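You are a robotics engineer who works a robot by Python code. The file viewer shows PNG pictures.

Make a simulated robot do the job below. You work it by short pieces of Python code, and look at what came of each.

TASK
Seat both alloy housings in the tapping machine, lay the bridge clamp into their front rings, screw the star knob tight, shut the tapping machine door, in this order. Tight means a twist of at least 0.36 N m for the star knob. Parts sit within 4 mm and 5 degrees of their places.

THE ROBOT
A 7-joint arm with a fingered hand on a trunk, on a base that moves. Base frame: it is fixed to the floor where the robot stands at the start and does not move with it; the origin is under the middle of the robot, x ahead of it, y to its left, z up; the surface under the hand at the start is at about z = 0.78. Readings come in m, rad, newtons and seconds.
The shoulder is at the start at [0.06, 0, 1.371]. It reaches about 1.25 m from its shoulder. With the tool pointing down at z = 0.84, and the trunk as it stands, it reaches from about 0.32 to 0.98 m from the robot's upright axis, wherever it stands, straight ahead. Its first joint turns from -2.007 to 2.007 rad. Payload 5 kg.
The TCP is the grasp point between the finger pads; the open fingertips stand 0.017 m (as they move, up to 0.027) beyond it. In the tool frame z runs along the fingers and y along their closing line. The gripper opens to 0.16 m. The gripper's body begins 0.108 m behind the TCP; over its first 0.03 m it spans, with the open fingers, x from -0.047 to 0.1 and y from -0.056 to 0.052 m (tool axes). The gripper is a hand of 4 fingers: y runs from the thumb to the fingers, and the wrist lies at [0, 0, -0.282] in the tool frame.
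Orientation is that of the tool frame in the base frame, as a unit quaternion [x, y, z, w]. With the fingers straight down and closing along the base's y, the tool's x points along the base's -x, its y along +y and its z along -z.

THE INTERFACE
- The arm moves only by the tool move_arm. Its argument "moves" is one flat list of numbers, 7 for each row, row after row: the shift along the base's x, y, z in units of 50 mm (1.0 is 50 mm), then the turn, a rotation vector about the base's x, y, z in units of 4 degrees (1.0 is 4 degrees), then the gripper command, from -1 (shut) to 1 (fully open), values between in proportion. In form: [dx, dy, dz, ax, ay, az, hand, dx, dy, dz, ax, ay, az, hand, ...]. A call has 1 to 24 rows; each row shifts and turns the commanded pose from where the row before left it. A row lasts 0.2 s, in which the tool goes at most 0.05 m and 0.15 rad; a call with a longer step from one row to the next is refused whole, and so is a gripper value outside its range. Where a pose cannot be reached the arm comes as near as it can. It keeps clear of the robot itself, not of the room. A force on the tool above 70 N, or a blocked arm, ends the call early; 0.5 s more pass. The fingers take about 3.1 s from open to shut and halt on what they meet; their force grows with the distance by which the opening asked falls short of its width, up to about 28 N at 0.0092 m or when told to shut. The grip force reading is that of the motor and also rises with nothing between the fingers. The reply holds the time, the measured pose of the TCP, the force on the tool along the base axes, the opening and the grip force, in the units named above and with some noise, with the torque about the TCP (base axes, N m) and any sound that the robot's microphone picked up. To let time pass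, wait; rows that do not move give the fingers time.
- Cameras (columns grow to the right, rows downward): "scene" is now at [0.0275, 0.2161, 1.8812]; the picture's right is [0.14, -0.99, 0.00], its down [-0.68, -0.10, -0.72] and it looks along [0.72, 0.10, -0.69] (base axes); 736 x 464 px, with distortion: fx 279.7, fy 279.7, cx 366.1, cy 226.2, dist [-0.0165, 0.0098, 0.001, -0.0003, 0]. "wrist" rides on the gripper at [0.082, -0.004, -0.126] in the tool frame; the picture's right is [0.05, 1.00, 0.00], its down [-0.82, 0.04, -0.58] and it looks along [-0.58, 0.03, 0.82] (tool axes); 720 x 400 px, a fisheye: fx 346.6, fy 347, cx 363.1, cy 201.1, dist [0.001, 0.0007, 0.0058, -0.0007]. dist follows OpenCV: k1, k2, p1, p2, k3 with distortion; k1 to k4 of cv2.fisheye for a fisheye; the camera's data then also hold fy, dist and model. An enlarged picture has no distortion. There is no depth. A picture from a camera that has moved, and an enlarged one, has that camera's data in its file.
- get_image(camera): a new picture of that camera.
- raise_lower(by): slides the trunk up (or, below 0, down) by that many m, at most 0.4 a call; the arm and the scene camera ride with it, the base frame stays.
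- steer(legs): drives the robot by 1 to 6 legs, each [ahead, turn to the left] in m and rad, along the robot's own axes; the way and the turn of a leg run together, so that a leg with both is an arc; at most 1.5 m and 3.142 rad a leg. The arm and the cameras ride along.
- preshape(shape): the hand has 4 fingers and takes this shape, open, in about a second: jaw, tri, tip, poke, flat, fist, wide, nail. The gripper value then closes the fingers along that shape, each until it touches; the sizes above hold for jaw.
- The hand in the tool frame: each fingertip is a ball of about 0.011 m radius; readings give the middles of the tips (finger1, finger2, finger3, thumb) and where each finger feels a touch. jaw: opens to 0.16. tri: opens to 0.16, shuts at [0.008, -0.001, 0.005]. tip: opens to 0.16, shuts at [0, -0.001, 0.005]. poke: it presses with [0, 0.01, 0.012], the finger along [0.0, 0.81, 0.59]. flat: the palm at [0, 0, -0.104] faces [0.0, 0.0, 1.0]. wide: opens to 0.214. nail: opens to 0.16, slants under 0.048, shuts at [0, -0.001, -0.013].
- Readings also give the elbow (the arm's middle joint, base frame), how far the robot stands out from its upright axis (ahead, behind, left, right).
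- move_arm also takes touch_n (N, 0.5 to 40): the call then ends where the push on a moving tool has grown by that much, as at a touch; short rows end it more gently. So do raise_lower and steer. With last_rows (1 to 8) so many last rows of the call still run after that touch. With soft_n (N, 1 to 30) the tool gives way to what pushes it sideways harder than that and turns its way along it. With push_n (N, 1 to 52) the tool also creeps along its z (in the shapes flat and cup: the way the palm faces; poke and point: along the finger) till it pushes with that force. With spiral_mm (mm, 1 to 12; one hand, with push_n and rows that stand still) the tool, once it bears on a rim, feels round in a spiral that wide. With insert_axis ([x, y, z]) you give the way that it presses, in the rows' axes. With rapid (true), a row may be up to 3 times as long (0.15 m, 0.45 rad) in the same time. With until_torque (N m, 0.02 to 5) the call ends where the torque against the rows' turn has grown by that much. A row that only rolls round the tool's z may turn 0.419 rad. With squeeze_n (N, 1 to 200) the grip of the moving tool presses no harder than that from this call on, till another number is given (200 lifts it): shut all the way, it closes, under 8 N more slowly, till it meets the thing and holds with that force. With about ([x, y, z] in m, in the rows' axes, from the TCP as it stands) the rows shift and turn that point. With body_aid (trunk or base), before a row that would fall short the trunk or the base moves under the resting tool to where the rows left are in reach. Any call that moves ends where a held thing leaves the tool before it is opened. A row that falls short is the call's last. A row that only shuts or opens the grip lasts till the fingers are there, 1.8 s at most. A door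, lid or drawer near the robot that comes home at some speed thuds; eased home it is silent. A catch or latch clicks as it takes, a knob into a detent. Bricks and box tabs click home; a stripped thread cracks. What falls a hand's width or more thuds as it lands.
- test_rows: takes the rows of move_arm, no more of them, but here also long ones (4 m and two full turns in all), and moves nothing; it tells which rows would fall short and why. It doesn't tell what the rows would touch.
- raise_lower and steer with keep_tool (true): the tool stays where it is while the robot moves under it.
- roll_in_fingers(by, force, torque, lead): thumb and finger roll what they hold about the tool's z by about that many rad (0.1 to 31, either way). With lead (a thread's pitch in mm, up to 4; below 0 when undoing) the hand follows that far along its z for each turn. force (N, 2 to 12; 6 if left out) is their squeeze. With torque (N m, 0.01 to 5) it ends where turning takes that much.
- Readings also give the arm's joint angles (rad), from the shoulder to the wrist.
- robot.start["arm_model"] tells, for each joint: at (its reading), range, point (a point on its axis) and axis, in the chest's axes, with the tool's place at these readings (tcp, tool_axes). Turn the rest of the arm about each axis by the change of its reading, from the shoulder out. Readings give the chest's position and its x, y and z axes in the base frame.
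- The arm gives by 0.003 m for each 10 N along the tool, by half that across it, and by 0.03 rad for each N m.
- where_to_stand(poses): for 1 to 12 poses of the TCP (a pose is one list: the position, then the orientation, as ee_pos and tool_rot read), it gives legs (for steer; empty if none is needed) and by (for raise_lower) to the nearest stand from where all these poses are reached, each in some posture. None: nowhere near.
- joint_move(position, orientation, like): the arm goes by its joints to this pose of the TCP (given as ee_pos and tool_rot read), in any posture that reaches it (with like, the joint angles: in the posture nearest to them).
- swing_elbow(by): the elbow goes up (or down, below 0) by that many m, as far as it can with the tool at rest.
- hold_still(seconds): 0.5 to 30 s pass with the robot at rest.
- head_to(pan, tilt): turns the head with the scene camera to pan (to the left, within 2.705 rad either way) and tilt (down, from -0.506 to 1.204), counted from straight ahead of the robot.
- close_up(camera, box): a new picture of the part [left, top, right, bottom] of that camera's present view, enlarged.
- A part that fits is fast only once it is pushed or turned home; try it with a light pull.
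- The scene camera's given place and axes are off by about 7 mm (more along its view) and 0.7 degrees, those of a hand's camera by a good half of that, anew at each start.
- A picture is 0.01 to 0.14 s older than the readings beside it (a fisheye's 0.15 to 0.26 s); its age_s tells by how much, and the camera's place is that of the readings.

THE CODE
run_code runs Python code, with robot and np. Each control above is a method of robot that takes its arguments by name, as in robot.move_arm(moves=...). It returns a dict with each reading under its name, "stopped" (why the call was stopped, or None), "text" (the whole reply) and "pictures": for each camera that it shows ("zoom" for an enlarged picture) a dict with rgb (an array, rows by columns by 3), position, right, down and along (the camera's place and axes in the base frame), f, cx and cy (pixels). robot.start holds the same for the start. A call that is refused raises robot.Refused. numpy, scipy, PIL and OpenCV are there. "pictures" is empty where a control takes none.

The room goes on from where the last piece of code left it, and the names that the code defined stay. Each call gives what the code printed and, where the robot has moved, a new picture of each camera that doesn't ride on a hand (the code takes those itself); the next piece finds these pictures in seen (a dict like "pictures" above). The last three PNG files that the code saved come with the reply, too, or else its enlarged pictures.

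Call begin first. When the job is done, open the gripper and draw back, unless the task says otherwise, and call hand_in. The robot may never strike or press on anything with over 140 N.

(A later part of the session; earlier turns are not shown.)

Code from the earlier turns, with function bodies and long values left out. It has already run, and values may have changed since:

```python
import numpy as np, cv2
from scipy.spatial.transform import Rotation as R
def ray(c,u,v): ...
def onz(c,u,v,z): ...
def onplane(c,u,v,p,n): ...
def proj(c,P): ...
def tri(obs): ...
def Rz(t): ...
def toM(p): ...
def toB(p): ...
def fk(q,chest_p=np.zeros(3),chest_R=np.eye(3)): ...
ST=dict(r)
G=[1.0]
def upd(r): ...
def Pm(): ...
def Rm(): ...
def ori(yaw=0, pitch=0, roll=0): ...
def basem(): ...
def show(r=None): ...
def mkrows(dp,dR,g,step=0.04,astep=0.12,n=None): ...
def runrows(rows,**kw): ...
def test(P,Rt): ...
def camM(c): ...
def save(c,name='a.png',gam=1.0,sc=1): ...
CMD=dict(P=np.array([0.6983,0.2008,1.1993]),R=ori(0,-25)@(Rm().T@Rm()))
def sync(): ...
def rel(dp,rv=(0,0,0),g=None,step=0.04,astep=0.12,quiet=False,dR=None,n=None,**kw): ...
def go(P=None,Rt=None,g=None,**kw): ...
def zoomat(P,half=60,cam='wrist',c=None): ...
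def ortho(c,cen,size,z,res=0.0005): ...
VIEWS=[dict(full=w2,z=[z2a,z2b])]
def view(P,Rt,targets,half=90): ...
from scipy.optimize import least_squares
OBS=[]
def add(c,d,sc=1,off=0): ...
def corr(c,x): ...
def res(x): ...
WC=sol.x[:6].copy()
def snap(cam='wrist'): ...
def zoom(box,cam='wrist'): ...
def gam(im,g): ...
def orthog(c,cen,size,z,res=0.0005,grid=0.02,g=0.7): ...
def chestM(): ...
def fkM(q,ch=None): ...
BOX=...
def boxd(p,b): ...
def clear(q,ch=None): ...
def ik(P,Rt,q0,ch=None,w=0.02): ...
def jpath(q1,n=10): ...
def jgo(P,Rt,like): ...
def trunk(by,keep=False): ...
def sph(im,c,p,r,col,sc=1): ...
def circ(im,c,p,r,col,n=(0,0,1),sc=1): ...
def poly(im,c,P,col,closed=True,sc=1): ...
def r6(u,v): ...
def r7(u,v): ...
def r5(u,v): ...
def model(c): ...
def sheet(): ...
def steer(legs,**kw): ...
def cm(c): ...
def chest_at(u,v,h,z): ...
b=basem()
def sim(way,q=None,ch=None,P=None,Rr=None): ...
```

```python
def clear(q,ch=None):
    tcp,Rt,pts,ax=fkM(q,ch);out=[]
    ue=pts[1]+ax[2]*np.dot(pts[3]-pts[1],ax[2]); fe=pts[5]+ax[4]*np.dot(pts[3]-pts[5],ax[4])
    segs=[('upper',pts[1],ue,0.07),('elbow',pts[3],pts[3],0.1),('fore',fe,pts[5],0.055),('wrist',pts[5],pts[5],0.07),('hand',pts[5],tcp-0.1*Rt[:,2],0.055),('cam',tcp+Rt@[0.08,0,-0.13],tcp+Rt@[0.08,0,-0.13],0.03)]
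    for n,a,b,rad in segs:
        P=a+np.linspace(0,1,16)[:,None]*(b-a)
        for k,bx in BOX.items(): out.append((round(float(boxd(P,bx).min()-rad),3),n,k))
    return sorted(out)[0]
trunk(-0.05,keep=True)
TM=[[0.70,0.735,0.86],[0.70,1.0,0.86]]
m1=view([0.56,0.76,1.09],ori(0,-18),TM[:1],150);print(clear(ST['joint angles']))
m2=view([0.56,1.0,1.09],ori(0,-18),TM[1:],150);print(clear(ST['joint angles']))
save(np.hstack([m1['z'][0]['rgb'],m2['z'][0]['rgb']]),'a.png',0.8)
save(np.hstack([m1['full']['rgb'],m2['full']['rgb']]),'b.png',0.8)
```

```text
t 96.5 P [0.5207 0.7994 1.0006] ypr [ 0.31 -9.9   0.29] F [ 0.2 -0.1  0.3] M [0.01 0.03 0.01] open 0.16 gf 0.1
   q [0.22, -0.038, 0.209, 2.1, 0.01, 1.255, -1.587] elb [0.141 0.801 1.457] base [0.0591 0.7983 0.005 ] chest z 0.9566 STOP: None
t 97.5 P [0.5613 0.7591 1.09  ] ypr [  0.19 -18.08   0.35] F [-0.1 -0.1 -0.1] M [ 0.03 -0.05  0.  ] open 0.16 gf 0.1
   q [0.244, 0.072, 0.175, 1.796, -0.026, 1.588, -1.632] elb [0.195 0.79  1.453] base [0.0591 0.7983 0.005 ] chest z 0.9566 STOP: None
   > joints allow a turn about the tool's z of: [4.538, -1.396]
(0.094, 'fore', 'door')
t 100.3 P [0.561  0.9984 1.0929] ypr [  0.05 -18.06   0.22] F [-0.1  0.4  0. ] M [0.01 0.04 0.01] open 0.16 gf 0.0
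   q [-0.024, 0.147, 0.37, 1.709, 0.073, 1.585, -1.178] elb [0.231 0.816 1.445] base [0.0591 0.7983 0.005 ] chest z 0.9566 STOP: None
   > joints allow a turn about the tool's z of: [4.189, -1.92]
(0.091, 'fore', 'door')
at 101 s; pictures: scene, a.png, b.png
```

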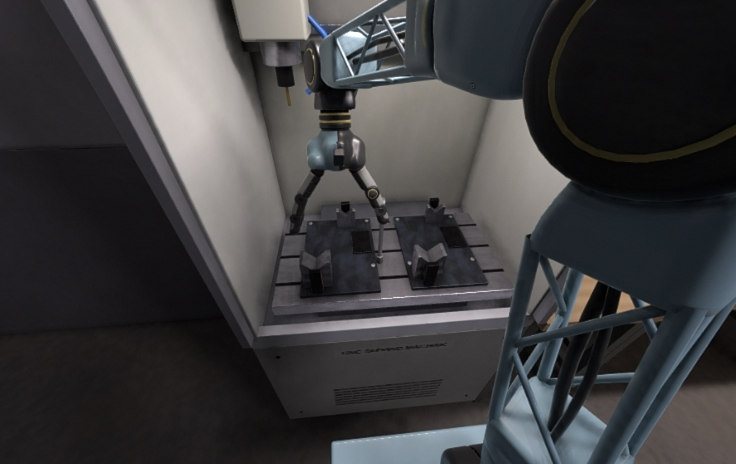

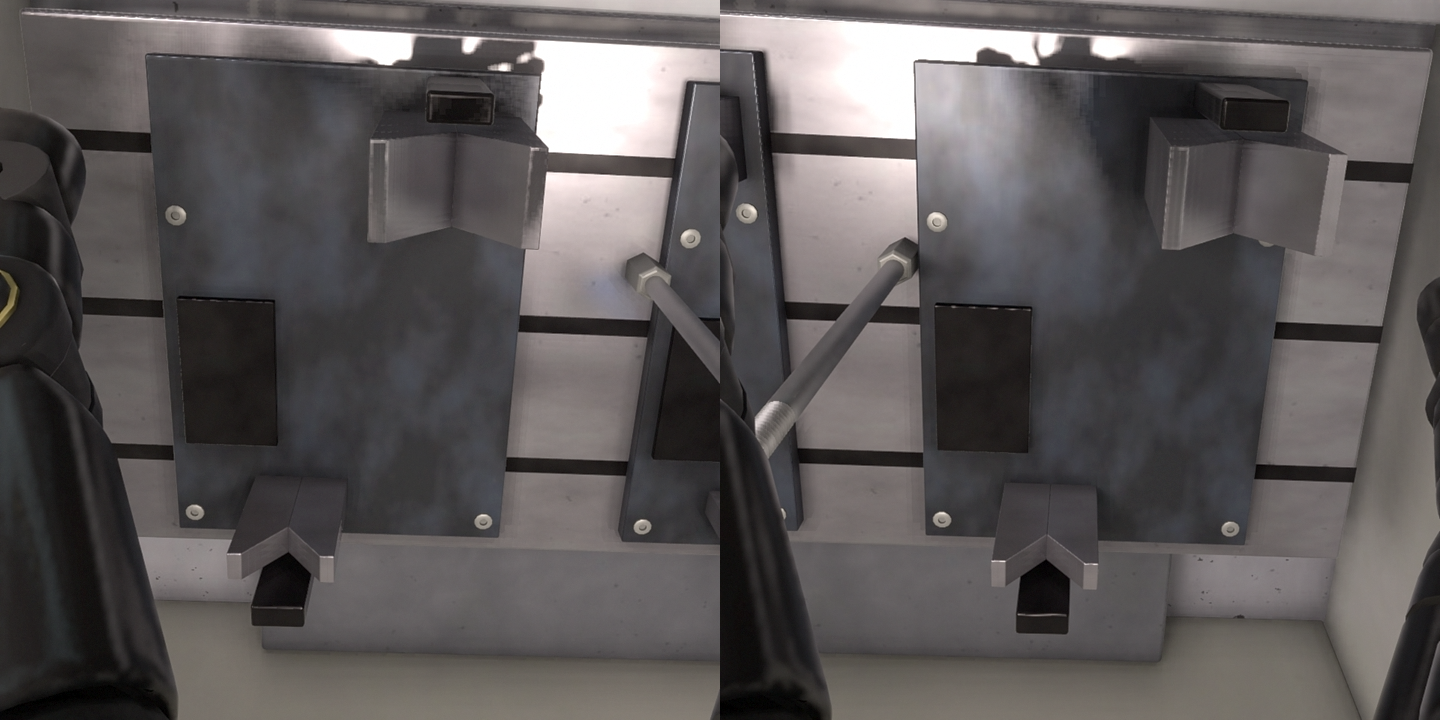

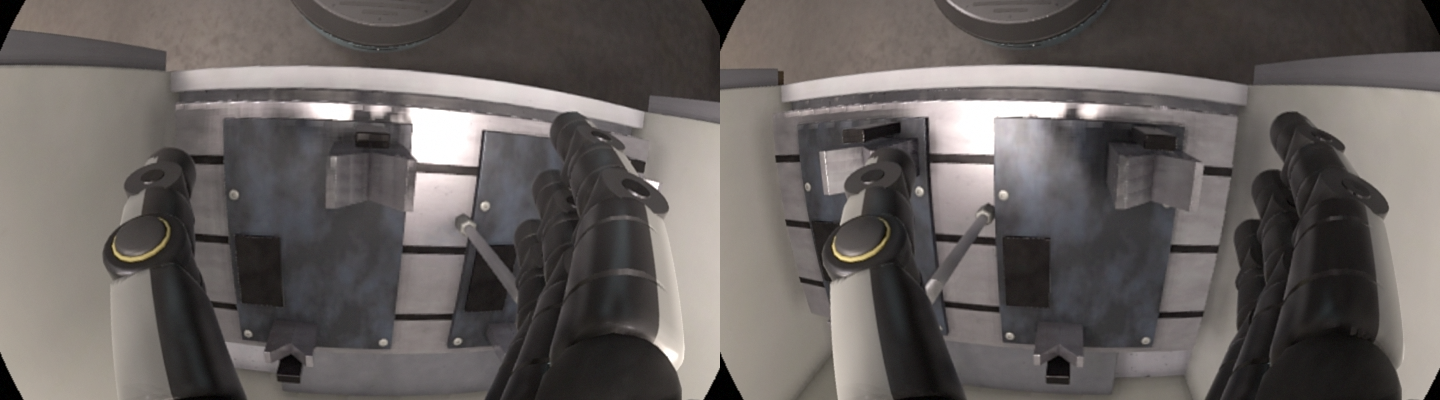

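```python
go([0.58,1.0,1.14],ori(-10,-15))
m3=view([0.66,1.02,1.14],ori(-55,-10),[[0.70,0.98,0.86],[0.70,0.76,0.86],[0.66,0.9,1.07]],120);print(clear(ST['joint angles']))
go([0.57,0.9,1.14],ori(0,-12))
m5=view([0.56,0.88,1.13],ori(0,-5),[[0.70,0.87,0.86],[0.66,0.9,1.07]],140);print(clear(ST['joint angles']))
m4=view([0.68,0.74,1.14],ori(55,-10),[[0.70,0.75,0.86],[0.70,1.0,0.86],[0.66,0.9,1.07]],120);print(clear(ST['joint angles']))
save(np.hstack([z['rgb'] for z in m3['z'][:2]]),'a.png',0.8)
save(np.hstack([z['rgb'] for z in m4['z'][:2]]),'b.png',0.8)
save(np.vstack([np.hstack([z['rgb'] for z in m5['z']]),np.hstack([m3['z'][2]['rgb'],m4['z'][2]['rgb']])]),'c.png',0.8)
```

```text
t 102.3 P [0.5802 0.9979 1.1409] ypr [-10.16 -15.13   0.01] F [-0.2 -0.5  0.4] M [0.01 0.02 0.01] open 0.16 gf 0.0
   q [-0.021, 0.131, 0.347, 1.614, 0.094, 1.628, -1.023] elb [0.223 0.816 1.448] base [0.0591 0.7983 0.005 ] chest z 0.9566 STOP: None
   > joints allow a turn about the tool's z of: [4.014, -1.92]
t 104.2 P [0.6599 1.0193 1.1403] ypr [-54.94 -10.12  -0.12] F [ 1.  -0.4  1.2] M [-0.03  0.04  0.03] open 0.16 gf 0.0
   q [-0.073, 0.194, 0.271, 1.522, 0.12, 1.482, -0.279] elb [0.254 0.823 1.438] base [0.0591 0.7983 0.005 ] chest z 0.9566 STOP: None
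   > joints allow a turn about the tool's z of: [3.316, -2.793]
(0.064, 'fore', 'door')
t 106.9 P [0.5708 0.8996 1.1396] ypr [ -0.08 -11.89   0.3 ] F [-0.   0.4 -0.1] M [-0.02  0.01 -0.01] open 0.16 gf 0.1
   q [0.072, 0.031, 0.265, 1.717, 0.04, 1.597, -1.374] elb [0.175 0.807 1.453] base [0.0591 0.7983 0.005 ] chest z 0.9566 STOP: None
   > joints allow a turn about the tool's z of: [4.363, -1.571]
t 107.9 P [0.5606 0.8802 1.1314] ypr [-0.02 -4.99  0.06] F [ 0.  -1.  -1.2] M [ 0.03 -0.02  0.03] open 0.16 gf 0.1
   q [0.091, -0.061, 0.243, 1.822, 0.028, 1.466, -1.419] elb [0.13  0.807 1.459] base [0.0591 0.7983 0.005 ] chest z 0.9566 STOP: None
   > joints allow a turn about the tool's z of: [4.363, -1.571]
(0.077, 'fore', 'door')
t 110.7 P [0.6823 0.7383 1.1403] ypr [55.11 -9.97  0.29] F [-0.1 -0.  -0.4] M [-0.01 -0.01  0.  ] open 0.16 gf 0.1
   q [0.194, 0.18, 0.182, 1.536, -0.173, 1.532, -2.529] elb [0.249 0.783 1.438] base [0.0591 0.7983 0.005 ] chest z 0.9566 STOP: None
   > joints allow a turn about the tool's z of: [5.585, -0.524]
(0.062, 'fore', 'door')
at 111 s; pictures: scene, a.png, b.png, c.png
```

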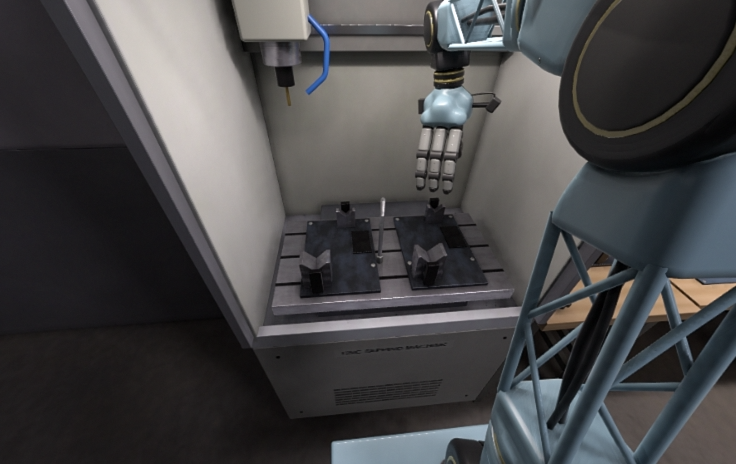

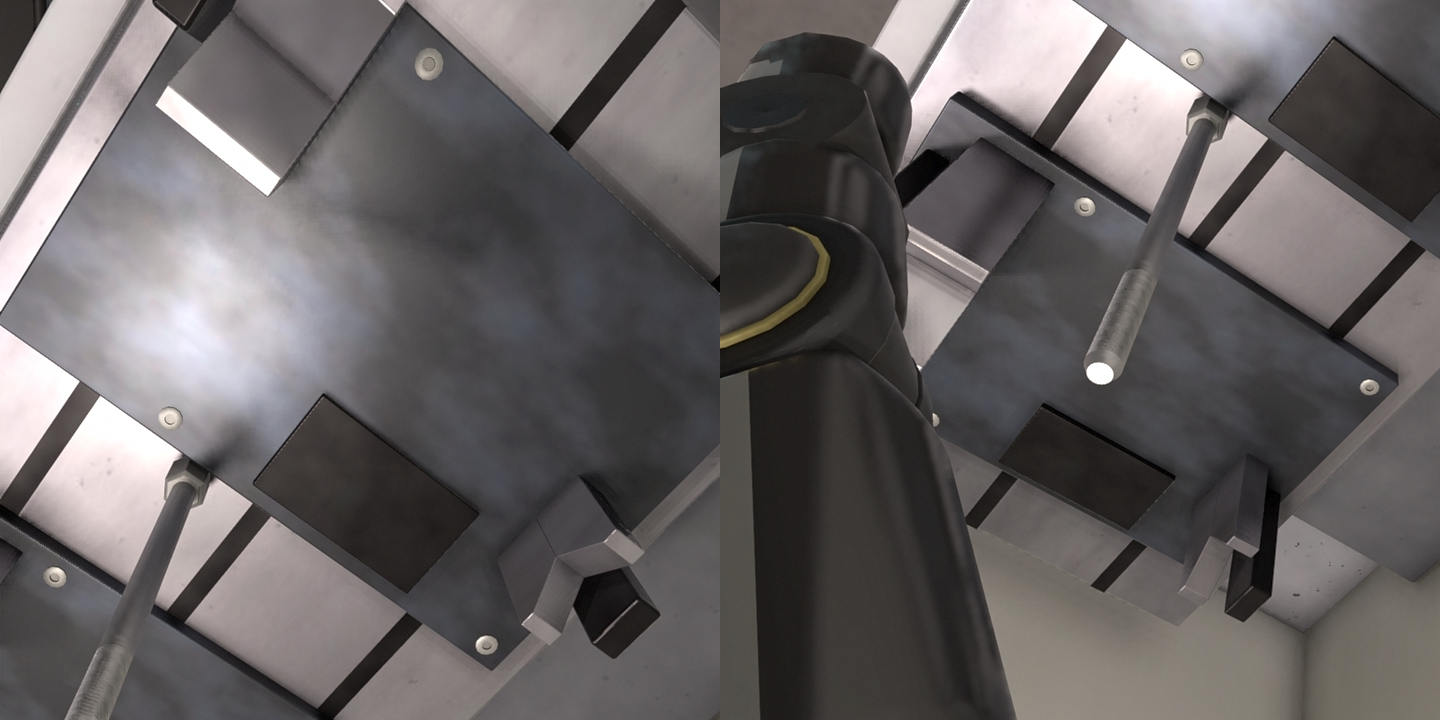

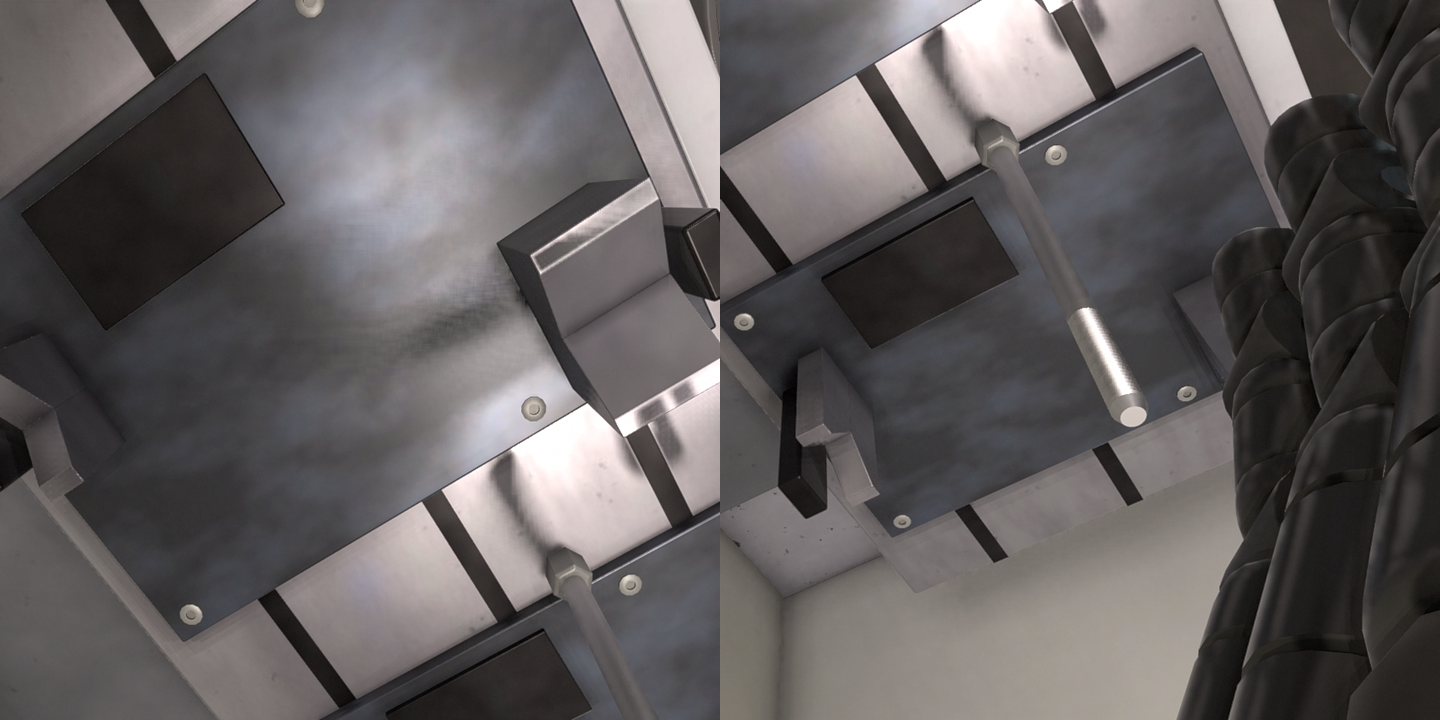

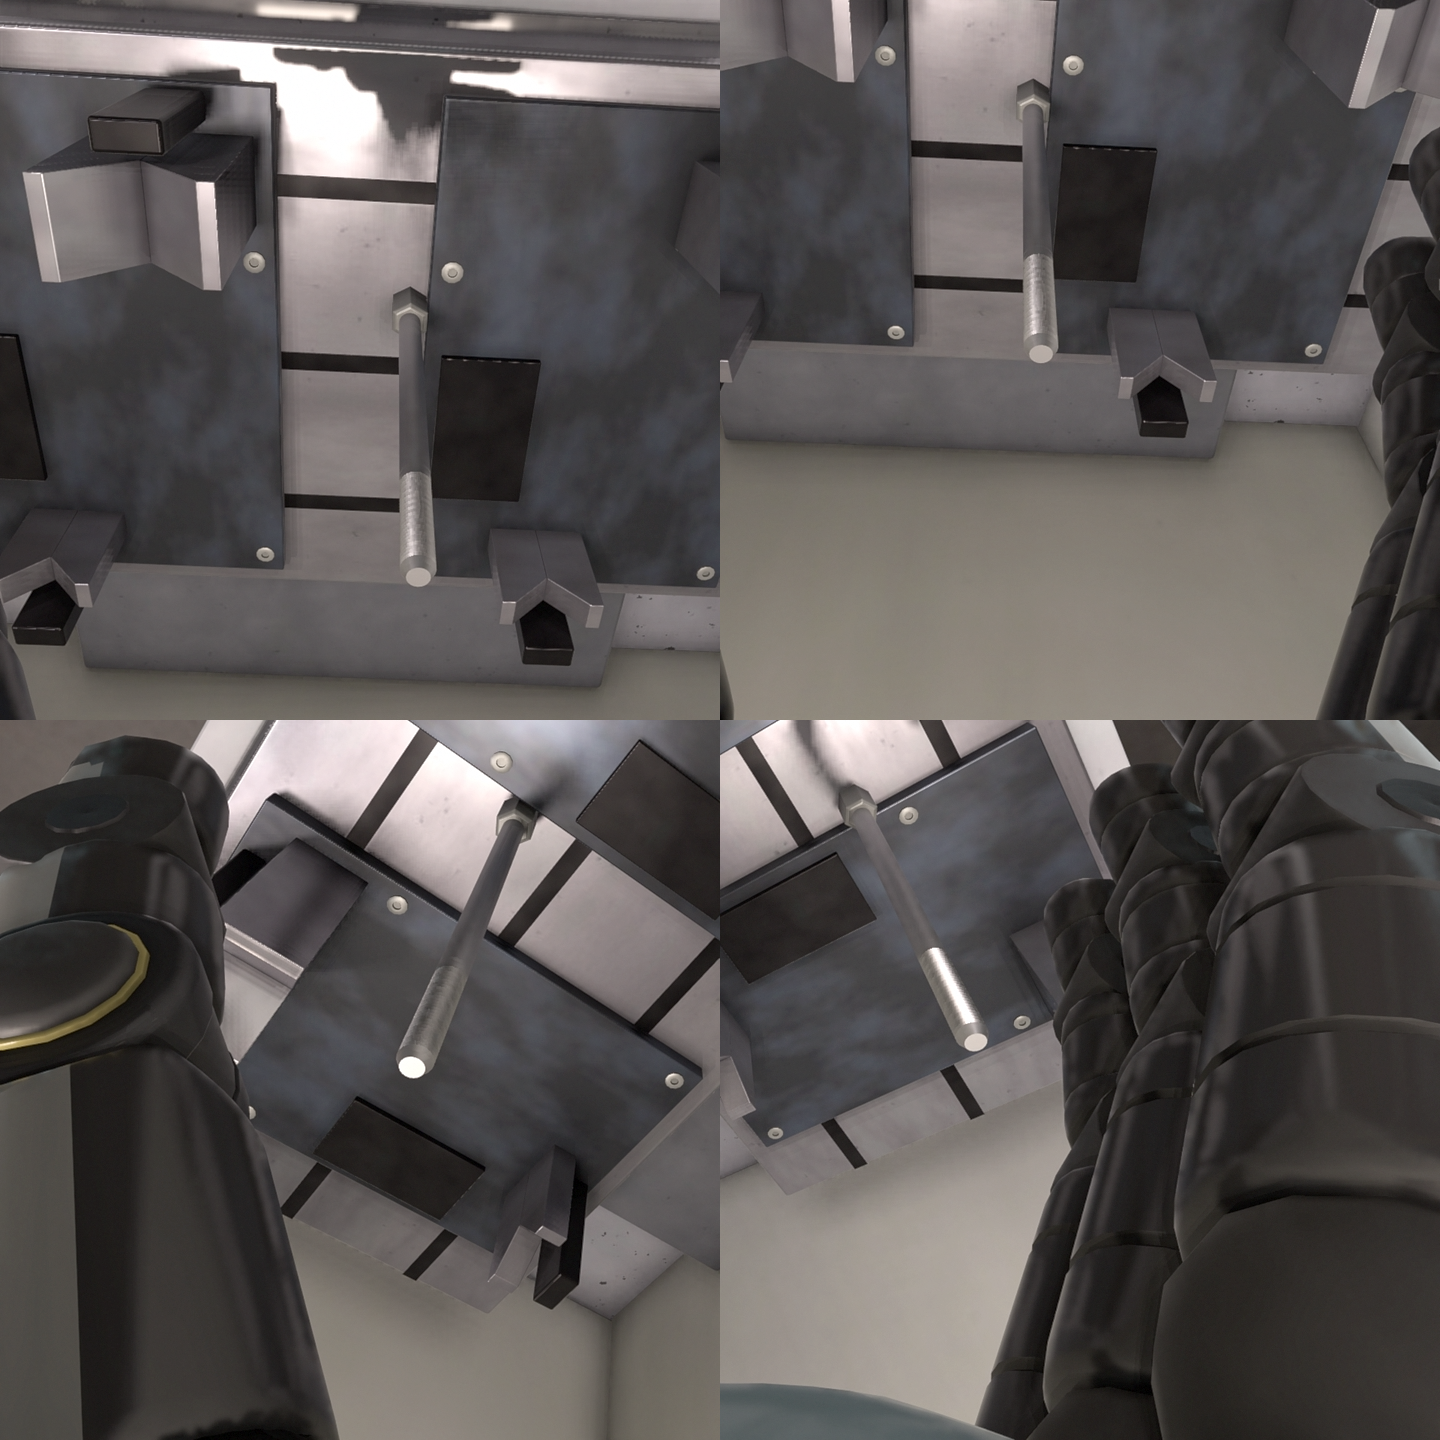

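```python
O2=[]
def add2(c,d,ox=0,oy=0,L=None):
    for k,(u,v) in d.items(): (O2 if L is None else L).append((c,k,u-ox,v-oy))
add2(m1['z'][0],dict(Rfr=(176,215),Rbr=(194,512),Rbl=(483,521),Lfr=(690,238),Lbr=(642,526),RsF=(461,106),RsB=(277,616)))
add2(m2['z'][0],dict(Rfl=(746,213),Lfr=(937,222),Lbr=(941,519),Lbl=(1230,528),LsF=(1255,115),LsB=(1042,623)),720)
add2(m3['z'][0],dict(Lfl=(428,64),Lfr=(170,417),Lbr=(486,644),Rfl=(55,577),LsB=(627,627)))
add2(m3['z'][1],dict(Lfr=(1191,59),Rfl=(1085,206),Rbl=(1369,386),stud=(1099,374),RsB=(1246,603)),720)
add2(m4['z'][0],dict(Rfl=(533,408),Rbl=(191,614),Lfr=(630,584)))
add2(m4['z'][1],dict(Lfr=(1056,155),Lbr=(744,322),Lbl=(902,521),Lfl=(1186,393),stud=(1132,416),LsB=(802,497)),720)
add2(m5['z'][0],dict(Rfl=(254,262),Lfr=(452,272),Rbl=(265,554),Lbl=(706,573),stud=(418,577),RsF=(126,135),RsB=(40,635),LsB=(547,656)))
add2(m5['z'][1],dict(Rfl=(884,56),Lfr=(1073,65),Rbl=(896,332),Lbl=(1313,350),stud=(1041,354)),720)
MT={}
for k in sorted(set(o[1] for o in O2)):
    ob=[(c,u,v) for c,kk,u,v in O2 if kk==k]
    if len(ob)>1: p,e=tri(ob);MT[k]=p;print(k,p,(e*1000).round(1))
zb=np.mean([MT[k][2] for k in ('Lfr','Rfl','Lbr','Rbl','Lbl','Lfl')]);print(zb)
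print(onz(m1['z'][0],176,215,zb),onz(m1['z'][0],194,512,zb),onz(m2['z'][0],1255-720,115,MT['RsF'][2]))
print('bench stops',tri([(VIEWS[3]['z'][0],85,122),(VIEWS[4]['z'][0],620,486)]),tri([(VIEWS[3]['z'][0],85,122),(VIEWS[2]['z'][0],57,385)]))
# walls
for c,pts in [(m1['full'],[(166,70),(649,96)]),(m2['full'],[(778-720,84),(1255-720,85)])]:
    for p in pts: print(onplane(c,*p,[0.5,0,0],[1,0,0]),onz(c,*p,0.8))
```

```text
Lbl [0.8437 1.106  0.8551] [2.1 1.  1.7 1.3]
Lbr [0.8431 0.9122 0.8561] [0.6 1.8 1.7 1.6]
Lfl [0.6378 1.1064 0.8531] [1. 1.]
Lfr [0.6379 0.913  0.8556] [0.7 2.4 1.7 1.5 1.4 1.2 0.9 1. ]
LsB [0.8463 0.984  0.9335] [1.8 1.2 0.7 1. ]
Rbl [0.8442 0.805  0.8543] [0.1 1.8 1.6 0.4 0.6]
Rfl [0.6379 0.8041 0.8557] [2.4 1.1 1.4 1.6 1.  0.5]
RsB [0.8436 0.6852 0.9351] [1.1 1.1 1. ]
RsF [0.5589 0.7693 0.9373] [0.2 0.2]
stud [0.6637 0.8912 1.0747] [1.3 1.3 0.6 0.7]
0.8549910034640057
[0.6389 0.6121 0.855 ] [0.8441 0.612  0.855 ] [0.5594 1.0678 0.9373]
bench stops (array([0.9347, 0.0805, 0.8731]), array([0.0014, 0.0014])) (array([0.9346, 0.0791, 0.8725]), array([0.0012, 0.0012]))
[0.5    0.5961 0.9761] [0.482  0.4889 0.8   ]
[0.5    0.9312 1.0707] [0.4565 1.2209 0.8   ]
[0.5    0.7026 0.9845] [0.4804 0.4938 0.8   ]
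[0.5    1.1341 0.9787] [0.4814 1.2313 0.8   ]
at 111 s; pictures: none, as the robot has not moved
```

```python
ALL=[(corr(c,WC),'b'+k,u,v) for c,k,u,v in OBS]+[(c,'m'+k,u,v) for c,k,u,v in O2]
def ba(ALL,fitcam=True,pv=None):
    names=[k for k in sorted(set(o[1] for o in ALL)) if len(set(tuple(o[0]['position'].round(2)) for o in ALL if o[1]==k))>1]
    vs=sorted(set(tuple(o[0]['P'].round(2)) for o in ALL))
    P0={k:tri([(c,u,v) for c,kk,u,v in ALL if kk==k])[0] for k in names};N=len(names)
    def res(x):
        out=[]
        for c,k,u,v in ALL:
            if k not in names: continue
            i=names.index(k);p=x[6+3*i:9+3*i];xx=x[:6].copy()
            if pv: j=vs.index(tuple(c['P'].round(2)));xx=xx+x[6+3*N+6*j:12+3*N+6*j]
            out+=list((proj(corr(c,xx),p)[0]-[u,v])/c['f']*np.linalg.norm(p-c['position'])*1000)
        pr=list(x[:3]/0.004*0.3)+list(x[3:6]/0.007*0.3) if fitcam else list(x[:6]*1e5)
        if pv: pr+=list((x[6+3*N:].reshape(-1,6)/([pv[0]]*3+[pv[1]]*3)*0.3).ravel())
        return np.array(out+pr)
    x0=np.concatenate([np.zeros(6)]+[P0[k] for k in names]+([np.zeros(6*len(vs))] if pv else []))
    s=least_squares(res,x0,x_scale=0.001);no=2*sum(o[1] in names for o in ALL)
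    print('rms',np.sqrt(np.mean(s.fun[:no]**2)),'cam',s.x[:6])
    if pv: print((s.x[6+3*N:].reshape(-1,6)*1000).round(1))
    return s.x[:6],{k:s.x[6+3*i:9+3*i] for i,k in enumerate(names)}
x,F1=ba(ALL)
x2,F2=ba(ALL,pv=(0.0005,0.002))
for k in F1: print(k,F1[k],F2[k])
```

```text
rms 0.6066485663511518 cam [-0.0014  0.0001  0.0028  0.0016 -0.001  -0.004 ]
rms 0.17837212957433388 cam [ 0.0001 -0.001   0.002   0.0002 -0.0025 -0.0057]
[[-0.1  0.2  0.3  2.   1.  -0.1]
 [-0.1 -0.   0.   0.1 -1.9 -0.3]
 [-0.1 -0.6 -0.   0.6 -0.4  1.1]
 [ 0.3  0.3  0.  -1.3  0.5 -2.4]
 [-0.2  0.3  0.2  0.8 -1.9 -0.7]
 [-0.   0.4 -0.2 -3.  -0.1  0.9]
 [ 0.  -0.4 -0.5  0.9  1.3  1.5]
 [-0.1 -0.2  0.6 -0.5  0.4 -0.1]
 [ 0.3 -0.3 -0.2 -0.7  0.2  0.1]
 [ 0.   0.2 -0.1  1.   0.7 -0.6]]
bLbl [0.9288 0.4303 0.7954] [0.9298 0.4319 0.7929]
bLbr [0.9306 0.2389 0.7936] [0.931  0.2386 0.7929]
bLfr [0.725  0.2374 0.7953] [0.7247 0.2372 0.7938]
bRbl [0.9293 0.2025 0.7971] [0.9308 0.2021 0.7941]
bRfl [0.7254 0.2018 0.7996] [0.7251 0.2009 0.7936]
bRfr [0.7261 0.0088 0.7943] [0.726  0.0076 0.7938]
bhole [0.9951 0.2312 0.8084] [0.9959 0.2309 0.8076]
brLb [0.8495 0.3145 0.9777] [0.8498 0.315  0.9769]
brLf [0.7495 0.3645 0.9789] [0.749  0.3654 0.9779]
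brRb [0.8507 0.086  0.9778] [0.8511 0.0851 0.9773]
brRf [0.7504 0.1376 0.9781] [0.7503 0.1369 0.9776]
mLbl [0.8426 1.1064 0.8539] [0.8421 1.1066 0.8553]
mLbr [0.8428 0.9131 0.8548] [0.8426 0.9138 0.8561]
mLfl [0.6376 1.1049 0.8526] [0.6368 1.1041 0.8565]
mLfr [0.6384 0.9129 0.8545] [0.6378 0.9127 0.8563]
mLsB [0.8456 0.9846 0.9324] [0.8455 0.985  0.9332]
mRbl [0.8442 0.8062 0.8535] [0.8434 0.8059 0.8558]
mRfl [0.6391 0.8045 0.855 ] [0.6388 0.8041 0.8557]
mRsB [0.8446 0.6867 0.9334] [0.8453 0.6858 0.9345]
mRsF [0.5601 0.7695 0.9357] [0.5593 0.7688 0.9386]
mstud [0.6642 0.8913 1.0727] [0.6636 0.8906 1.0738]
at 111 s; pictures: none, as the robot has not moved
```

```python
WC=WC+x2
FB={k[1:]:v for k,v in F2.items() if k[0]=='b'};FM={k[1:]:v for k,v in F2.items() if k[0]=='m'}
go([0.55,0.78,1.12],ori(0,-8));print(clear(ST['joint angles']))
go([0.50,0.80,1.02],ori(0,0))
trunk(0.12,keep=True);print(clear(ST['joint angles']))
go([0.47,0.80,1.02],ori(0,0));print(clear(ST['joint angles']),ST['stands out'])
b=basem()
print([clear(ST['joint angles'],chest_at(b[0],b[1],h,ST['chest position'][2])) for h in np.radians([90,60,45,30,15,0])])
```

```text
t 113.4 P [0.5514 0.7807 1.1204] ypr [-0.18 -7.98 -0.16] F [1.1 0.6 0.2] M [-0.    0.01  0.01] open 0.16 gf 0.1
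   q [0.183, -0.061, 0.133, 1.85, 0.002, 1.491, -1.614] elb [0.131 0.801 1.457] base [0.0591 0.7983 0.005 ] chest z 0.9566 STOP: None
   > joints allow a turn about the tool's z of: [4.538, -1.396]
(0.084, 'fore', 'door')
t 114.5 P [0.5021 0.7989 1.0218] ypr [-0.12  0.08  0.24] F [ 0.1 -0.3  0.4] M [-0.02  0.02  0.02] open 0.16 gf 0.0
   q [0.206, -0.201, 0.173, 2.19, 0.042, 1.148, -1.62] elb [0.068 0.817 1.451] base [0.0591 0.7983 0.005 ] chest z 0.9548 STOP: None
   > joints allow a turn about the tool's z of: [1.92, -1.396]
t 116.8 P [0.5021 0.7989 1.0216] ypr [-0.12  0.08  0.24] F [-0.2  1.   0.1] M [0.01 0.   0.01] open 0.16 gf 0.0
   q [0.225, -0.073, 0.209, 2.36, 0.024, 0.853, -1.597] elb [0.127 0.808 1.573] base [0.0591 0.7983 0.005 ] chest z 1.0724 STOP: None
(0.099, 'fore', 'handle')
t 117.6 P [0.4714 0.797  1.0221] ypr [-0.12  0.19  0.26] F [ 0.2 -0.8 -0.1] M [ 0.02 -0.02  0.02] open 0.16 gf 0.0
   q [0.222, -0.138, 0.199, 2.419, 0.04, 0.855, -1.618] elb [0.094 0.813 1.571] base [0.0591 0.7984 0.005 ] chest z 1.0724 STOP: None
   > joints allow a turn about the tool's z of: [2.793, -1.396]
(0.119, 'fore', 'handle') [0.467, 0.31, 0.35, 0.35]
[(0.255, 'elbow', 'handle'), (0.139, 'wrist', 'wallL'), (0.112, 'wrist', 'wallL'), (0.142, 'fore', 'handle'), (0.125, 'fore', 'handle'), (0.118, 'fore', 'handle')]
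at 118 s; pictures: scene
```

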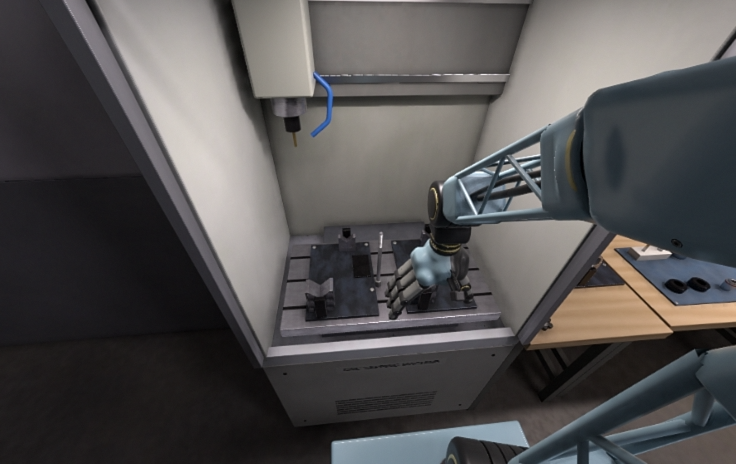

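```python
def face(hdeg):
    d=np.radians(hdeg)-basem()[2]
    return steer([[0,d]])
def lane(vt,ut=0.06):
    # drive along the aisle in legs, aiming at the lane
    for i in range(4):
        b=basem();dv=vt-b[1]
        if abs(dv)<0.015: break
        h=np.pi/2-np.clip(np.arctan((ut-b[0])/dv),-0.03,0.03)
        if abs(h-b[2])>0.02: steer([[0,h-b[2]]])
        r=steer([[np.clip(dv,-0.45,0.45),0]])
        if r.get('stopped'): return r
face(90)
trunk(0.12)
lane(0.03)
face(12)
upd(robot.head_to(pan=-0.05,tilt=0.75))
```

```text
t 122.0 P [0.0664 1.2108 1.0211] ypr [89.04  0.23  0.12] F [ 0.1 -0.3  0. ] M [0.02 0.01 0.  ] open 0.16 gf 0.0
   q [0.222, -0.136, 0.199, 2.419, 0.038, 0.855, -1.616] elb [0.042 0.835 1.573] base [0.0585 0.7991 1.559 ] chest z 1.0724 STOP: None
t 124.1 P [0.066  1.2103 1.1402] ypr [89.04  0.23  0.12] F [1.5 0.  0.5] M [ 0.03  0.01 -0.01] open 0.16 gf 0.0
   q [0.227, -0.136, 0.204, 2.419, 0.038, 0.857, -1.618] elb [0.044 0.834 1.689] base [0.0585 0.7991 1.559 ] chest z 1.1919 STOP: None
t 126.8 P [0.059  0.7611 1.1417] ypr [89.36  0.16  0.02] F [ 0.1 -0.5 -1.1] M [-0.01  0.02  0.02] open 0.16 gf 0.1
   q [0.227, -0.138, 0.202, 2.417, 0.038, 0.857, -1.62] elb [0.04  0.384 1.692] base [0.0536 0.3464 1.559 ] chest z 1.1916 STOP: None
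t 127.5 P [0.0458 0.7607 1.1413] ypr [91.33 -0.09  0.07] F [-0.7  0.9 -0.1] M [ 0.01  0.01 -0.02] open 0.16 gf 0.1
   q [0.227, -0.138, 0.202, 2.417, 0.038, 0.857, -1.618] elb [0.042 0.386 1.693] base [0.0549 0.3448 1.592 ] chest z 1.1916 STOP: None
t 129.7 P [0.0512 0.4457 1.1406] ypr [91.49  0.16  0.02] F [ 0.1  1.1 -0.2] M [-0.02 -0.01 -0.02] open 0.16 gf 0.1
   q [0.227, -0.138, 0.202, 2.417, 0.038, 0.857, -1.62] elb [0.045 0.067 1.691] base [0.0575 0.0344 1.6   ] chest z 1.1917 STOP: None
t 133.6 P [0.4693 0.103  1.1407] ypr [9.91 0.1  0.24] F [ 0.1 -0.4  0.1] M [0.03 0.03 0.  ] open 0.16 gf 0.0
   q [0.227, -0.136, 0.202, 2.417, 0.04, 0.857, -1.62] elb [0.095 0.054 1.695] base [0.064  0.0331 0.177 ] chest z 1.1918 STOP: None
at 135 s; pictures: scene
```

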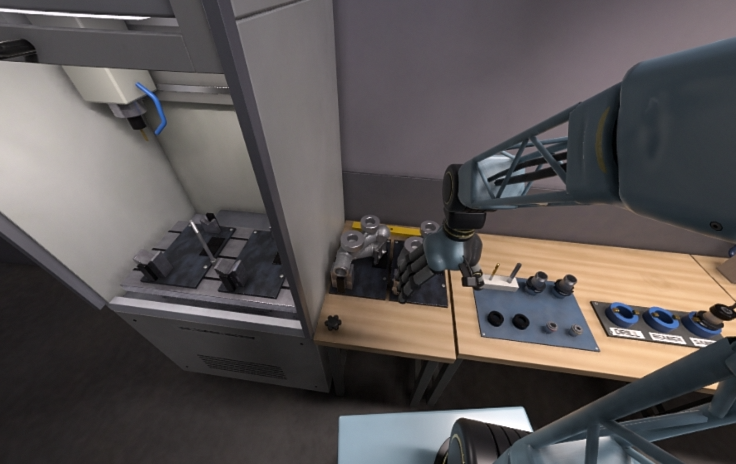

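```python
def bolt(P,c=None,half=22,dbg=None):
    c=snap() if c is None else c
    u,v=proj(c,P)[0];H,W=c['rgb'].shape[:2]
    if not(half*0.6<u<W-half*0.6 and half*0.6<v<H-half*0.6): return None
    z=zoomat(P,half,c=c,cam=c['cam']);res=0.0002
    im=ortho(z,P[:2],(0.04,0.04),P[2],res);g=cv2.cvtColor(im,cv2.COLOR_RGB2GRAY).astype(np.float32)
    g=cv2.GaussianBlur(g,(0,0),1.5)
    k=np.zeros((81,81),np.float32);yy,xx=np.mgrid[-40:41,-40:41];rr=np.hypot(xx,yy)*res
    k[rr<0.0058]=1
    m=cv2.matchTemplate(g,k,cv2.TM_CCOEFF_NORMED);_,s,_,loc=cv2.minMaxLoc(m)
    x,y=loc[0]+40,loc[1]+40
    if dbg is not None: im=im.copy();cv2.circle(im,(x,y),29,(255,0,0),1);dbg.append(im)
    return np.array([(99.5-y)*res,(99.5-x)*res]),s
def checkbolts(F,keys,name='a.png'):
    c=snap();dbg=[];out={}
    for k in keys:
        o=bolt(F[k],c,dbg=dbg)
        if o is not None: print(k,(o[0]*1000).round(1),round(o[1],2));out[k]=o
    if dbg and name: save(np.hstack(dbg),name)
    return out
go([0.70,0.20,1.15],ori(0,-22))
upd(robot.hold_still(seconds=0.5))
checkbolts(FB,['Rfr','Rfl','Lfr','Rbl','Lbr'])
f=snap()
for p in [(515,35),(513,110),(505,200),(482,340)]: pass
save(f,'b.png',0.8,2)
```

```text
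t 136.5 P [0.6997 0.201  1.1503] ypr [  0.1  -22.26  -0.16] F [-0.9  0.6  0.1] M [ 0.01 -0.03  0.05] open 0.16 gf 0.1
   q [0.115, 0.527, 0.23, 1.578, -0.012, 1.426, -1.285] elb [0.407 0.072 1.601] base [0.064  0.0332 0.179 ] chest z 1.1918 STOP: None
   > joints allow a turn about the tool's z of: [5.236, -2.618]
Rfr [1.5 0.7] 0.81
Rfl [ 1.7 -0.1] 0.85
Lfr [1.5 0.1] 0.89
Rbl [1.3 0.1] 0.91
Lbr [ 1.5 -0.5] 0.76
at 137 s; pictures: scene, a.png, b.png
```

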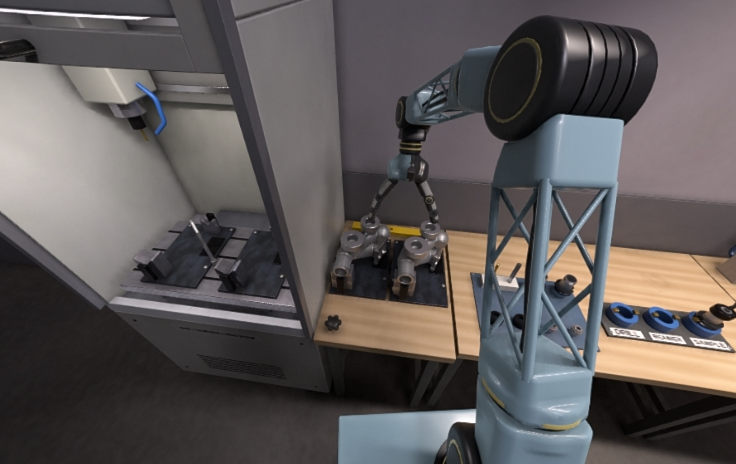

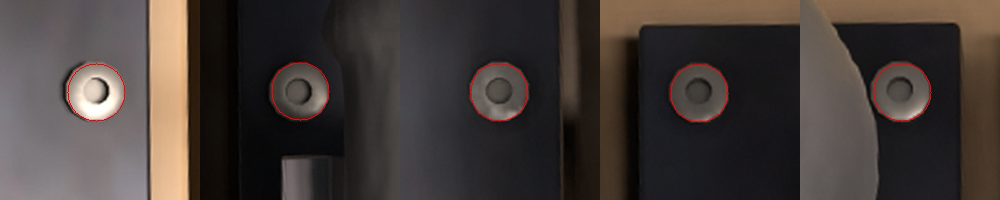

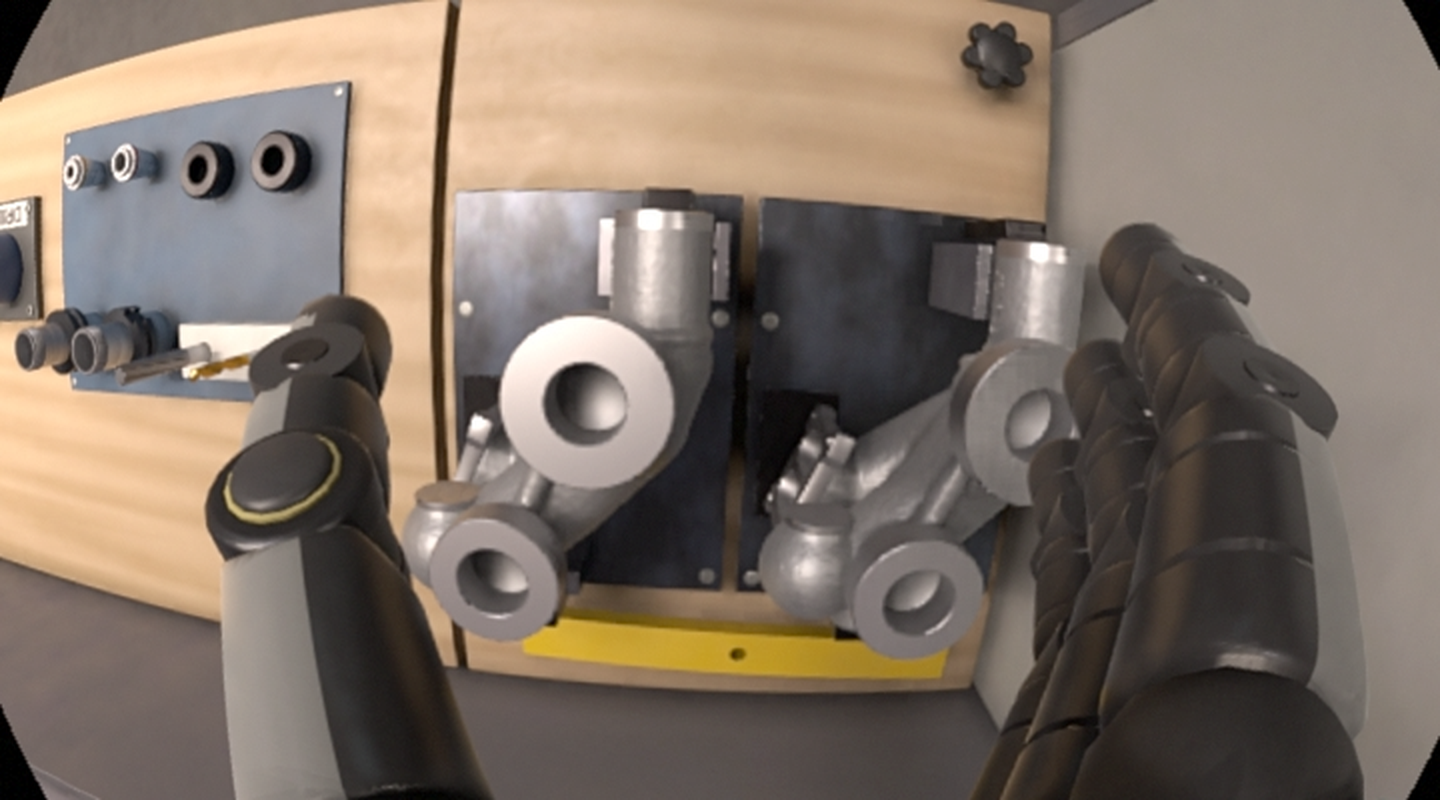

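```python
def gv(op): return float(np.clip(op/0.16*2-1,-1,1))
def grip(g,**kw):
    G[0]=g;r=upd(robot.move_arm(moves=[0,0,0,0,0,0,float(g)],**kw));return r
go([0.62,0.22,1.2],ori(0,0))
ims=[];HV=[]
for op in (0.09,0.066):
    grip(gv(op));r=grip(gv(op));print(ST['opening'],ST['fingertips'])
    z=zoomat(Pm()+[0,0,0.07],50,'scene');HV.append(z)
    # draw tool-plane grid
    im=gam(z['rgb'],0.6).copy();P=Pm();Rt=Rm()
    for y in np.arange(-0.06,0.061,0.02): poly(im,z,[P+Rt@[0.03,y,0.02],P+Rt@[0.03,y,-0.12]],(0,255,0),False)
    for zz in np.arange(-0.12,0.021,0.02): poly(im,z,[P+Rt@[0.03,-0.06,zz],P+Rt@[0.03,0.06,zz]],(0,255,0),False)
    for t in ST['fingertips']: sph(im,z,P+Rt@np.array(t),0.011,(255,0,0))
    ims.append(im)
save(np.hstack(ims),'a.png')
w=snap();save(w,'b.png',0.6,2)
```

```text
t 138.3 P [0.6207 0.2194 1.1996] ypr [-0.01 -0.    0.  ] F [-1.1  0.4  0.2] M [ 0.01 -0.03 -0.02] open 0.16 gf 0.0
   q [0.073, 0.141, 0.258, 1.969, -0.042, 1.035, -1.19] elb [0.233 0.065 1.677] base [0.0641 0.0331 0.179 ] chest z 1.1918 STOP: None
   > joints allow a turn about the tool's z of: [4.189, -1.92]
0.0892 [[0.03, 0.0551, 0.0058], [-0.0006, 0.0546, 0.0067], [-0.0301, 0.0551, 0.006], [-0.0004, -0.058, 0.0044]]
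0.0661 [[0.03, 0.045, 0.0057], [0.0002, 0.0442, 0.0062], [-0.0304, 0.0443, 0.0068], [-0.0001, -0.0465, 0.0036]]
at 143 s; pictures: scene, a.png, b.png
```

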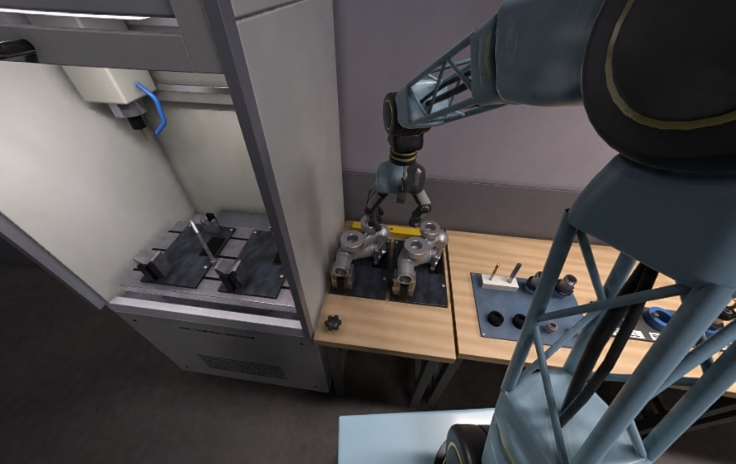

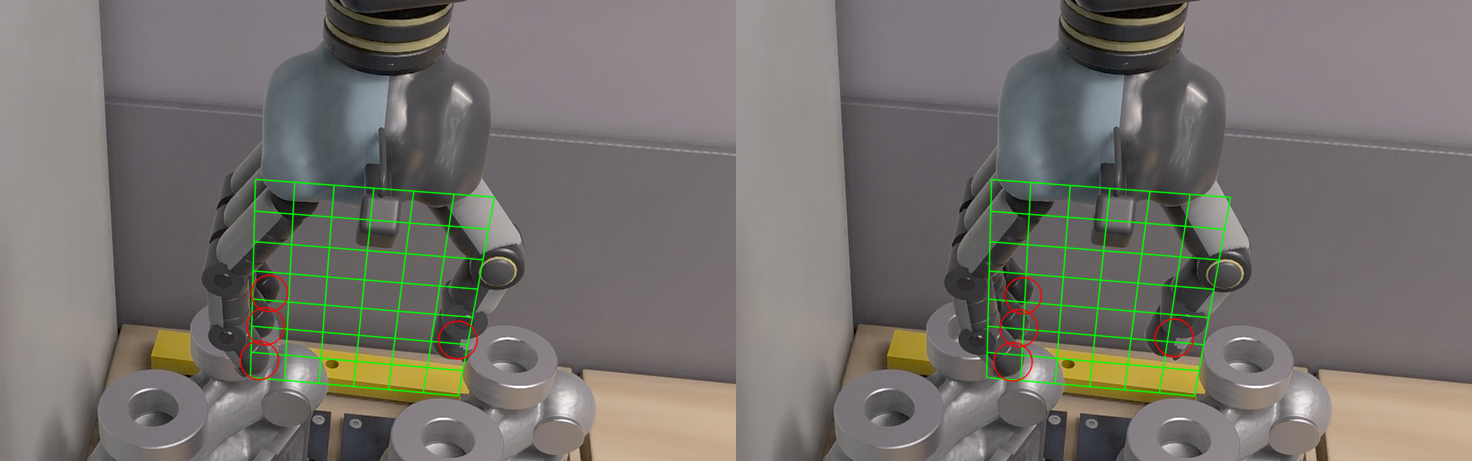

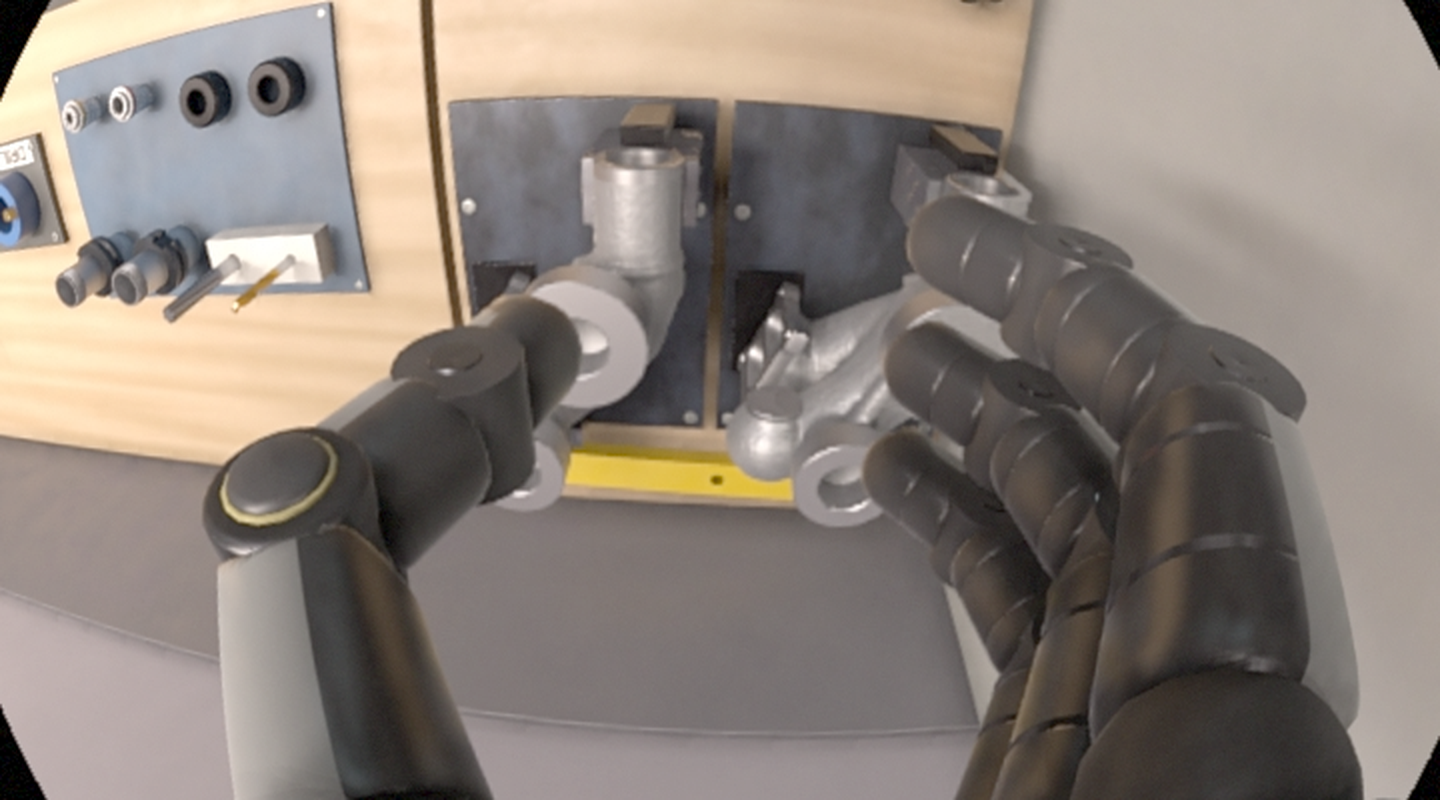

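```python
GR=np.array([0.812,0.114,0.904]);RG=ori(-45,0)
go(GR+[0,0,0.13],RG,g=gv(0.098))
upd(robot.hold_still(seconds=0.5));show()
def tipsover(Pt,Rt,c,sc=2,g=0.7,tips=None):
    im=cv2.resize(gam(c['rgb'],g),None,fx=sc,fy=sc,interpolation=cv2.INTER_CUBIC)
    for t in (ST['fingertips'] if tips is None else tips): sph(im,c,Pt+Rt@np.array(t),0.011,(255,0,0),sc)
    return im
w=snap();im=tipsover(GR,RG,w)
circ(im,w,FB['rRf'],0.0418,(0,255,0),sc=2);circ(im,w,FB['rRb'],0.0365,(0,255,0),sc=2)
save(im,'a.png')
```

```text
t 144.9 P [0.8134 0.1156 1.0341] ypr [-45.09  -0.29  -0.18] F [0.  0.6 0.1] M [ 0.02 -0.    0.01] open 0.0956 gf 0.1
   q [0.105, 0.6, 0.042, 1.667, -0.028, 0.88, -0.658] elb [0.436 0.068 1.578] base [0.064  0.0331 0.179 ] chest z 1.1909 STOP: None
   > joints allow a turn about the tool's z of: [4.538, -3.142]
t 145.4 P [0.8145 0.1154 1.0347] ypr [-44.99  -0.1   -0.06] F [ 0.2 -0.  -0.2] M [ 0.01  0.   -0.01] open 0.0956 gf 0.0
   q [0.105, 0.599, 0.042, 1.669, -0.03, 0.876, -0.66] elb [0.436 0.068 1.578] base [0.064  0.0331 0.179 ] chest z 1.1914 STOP: None
at 145 s; pictures: scene, a.png
```

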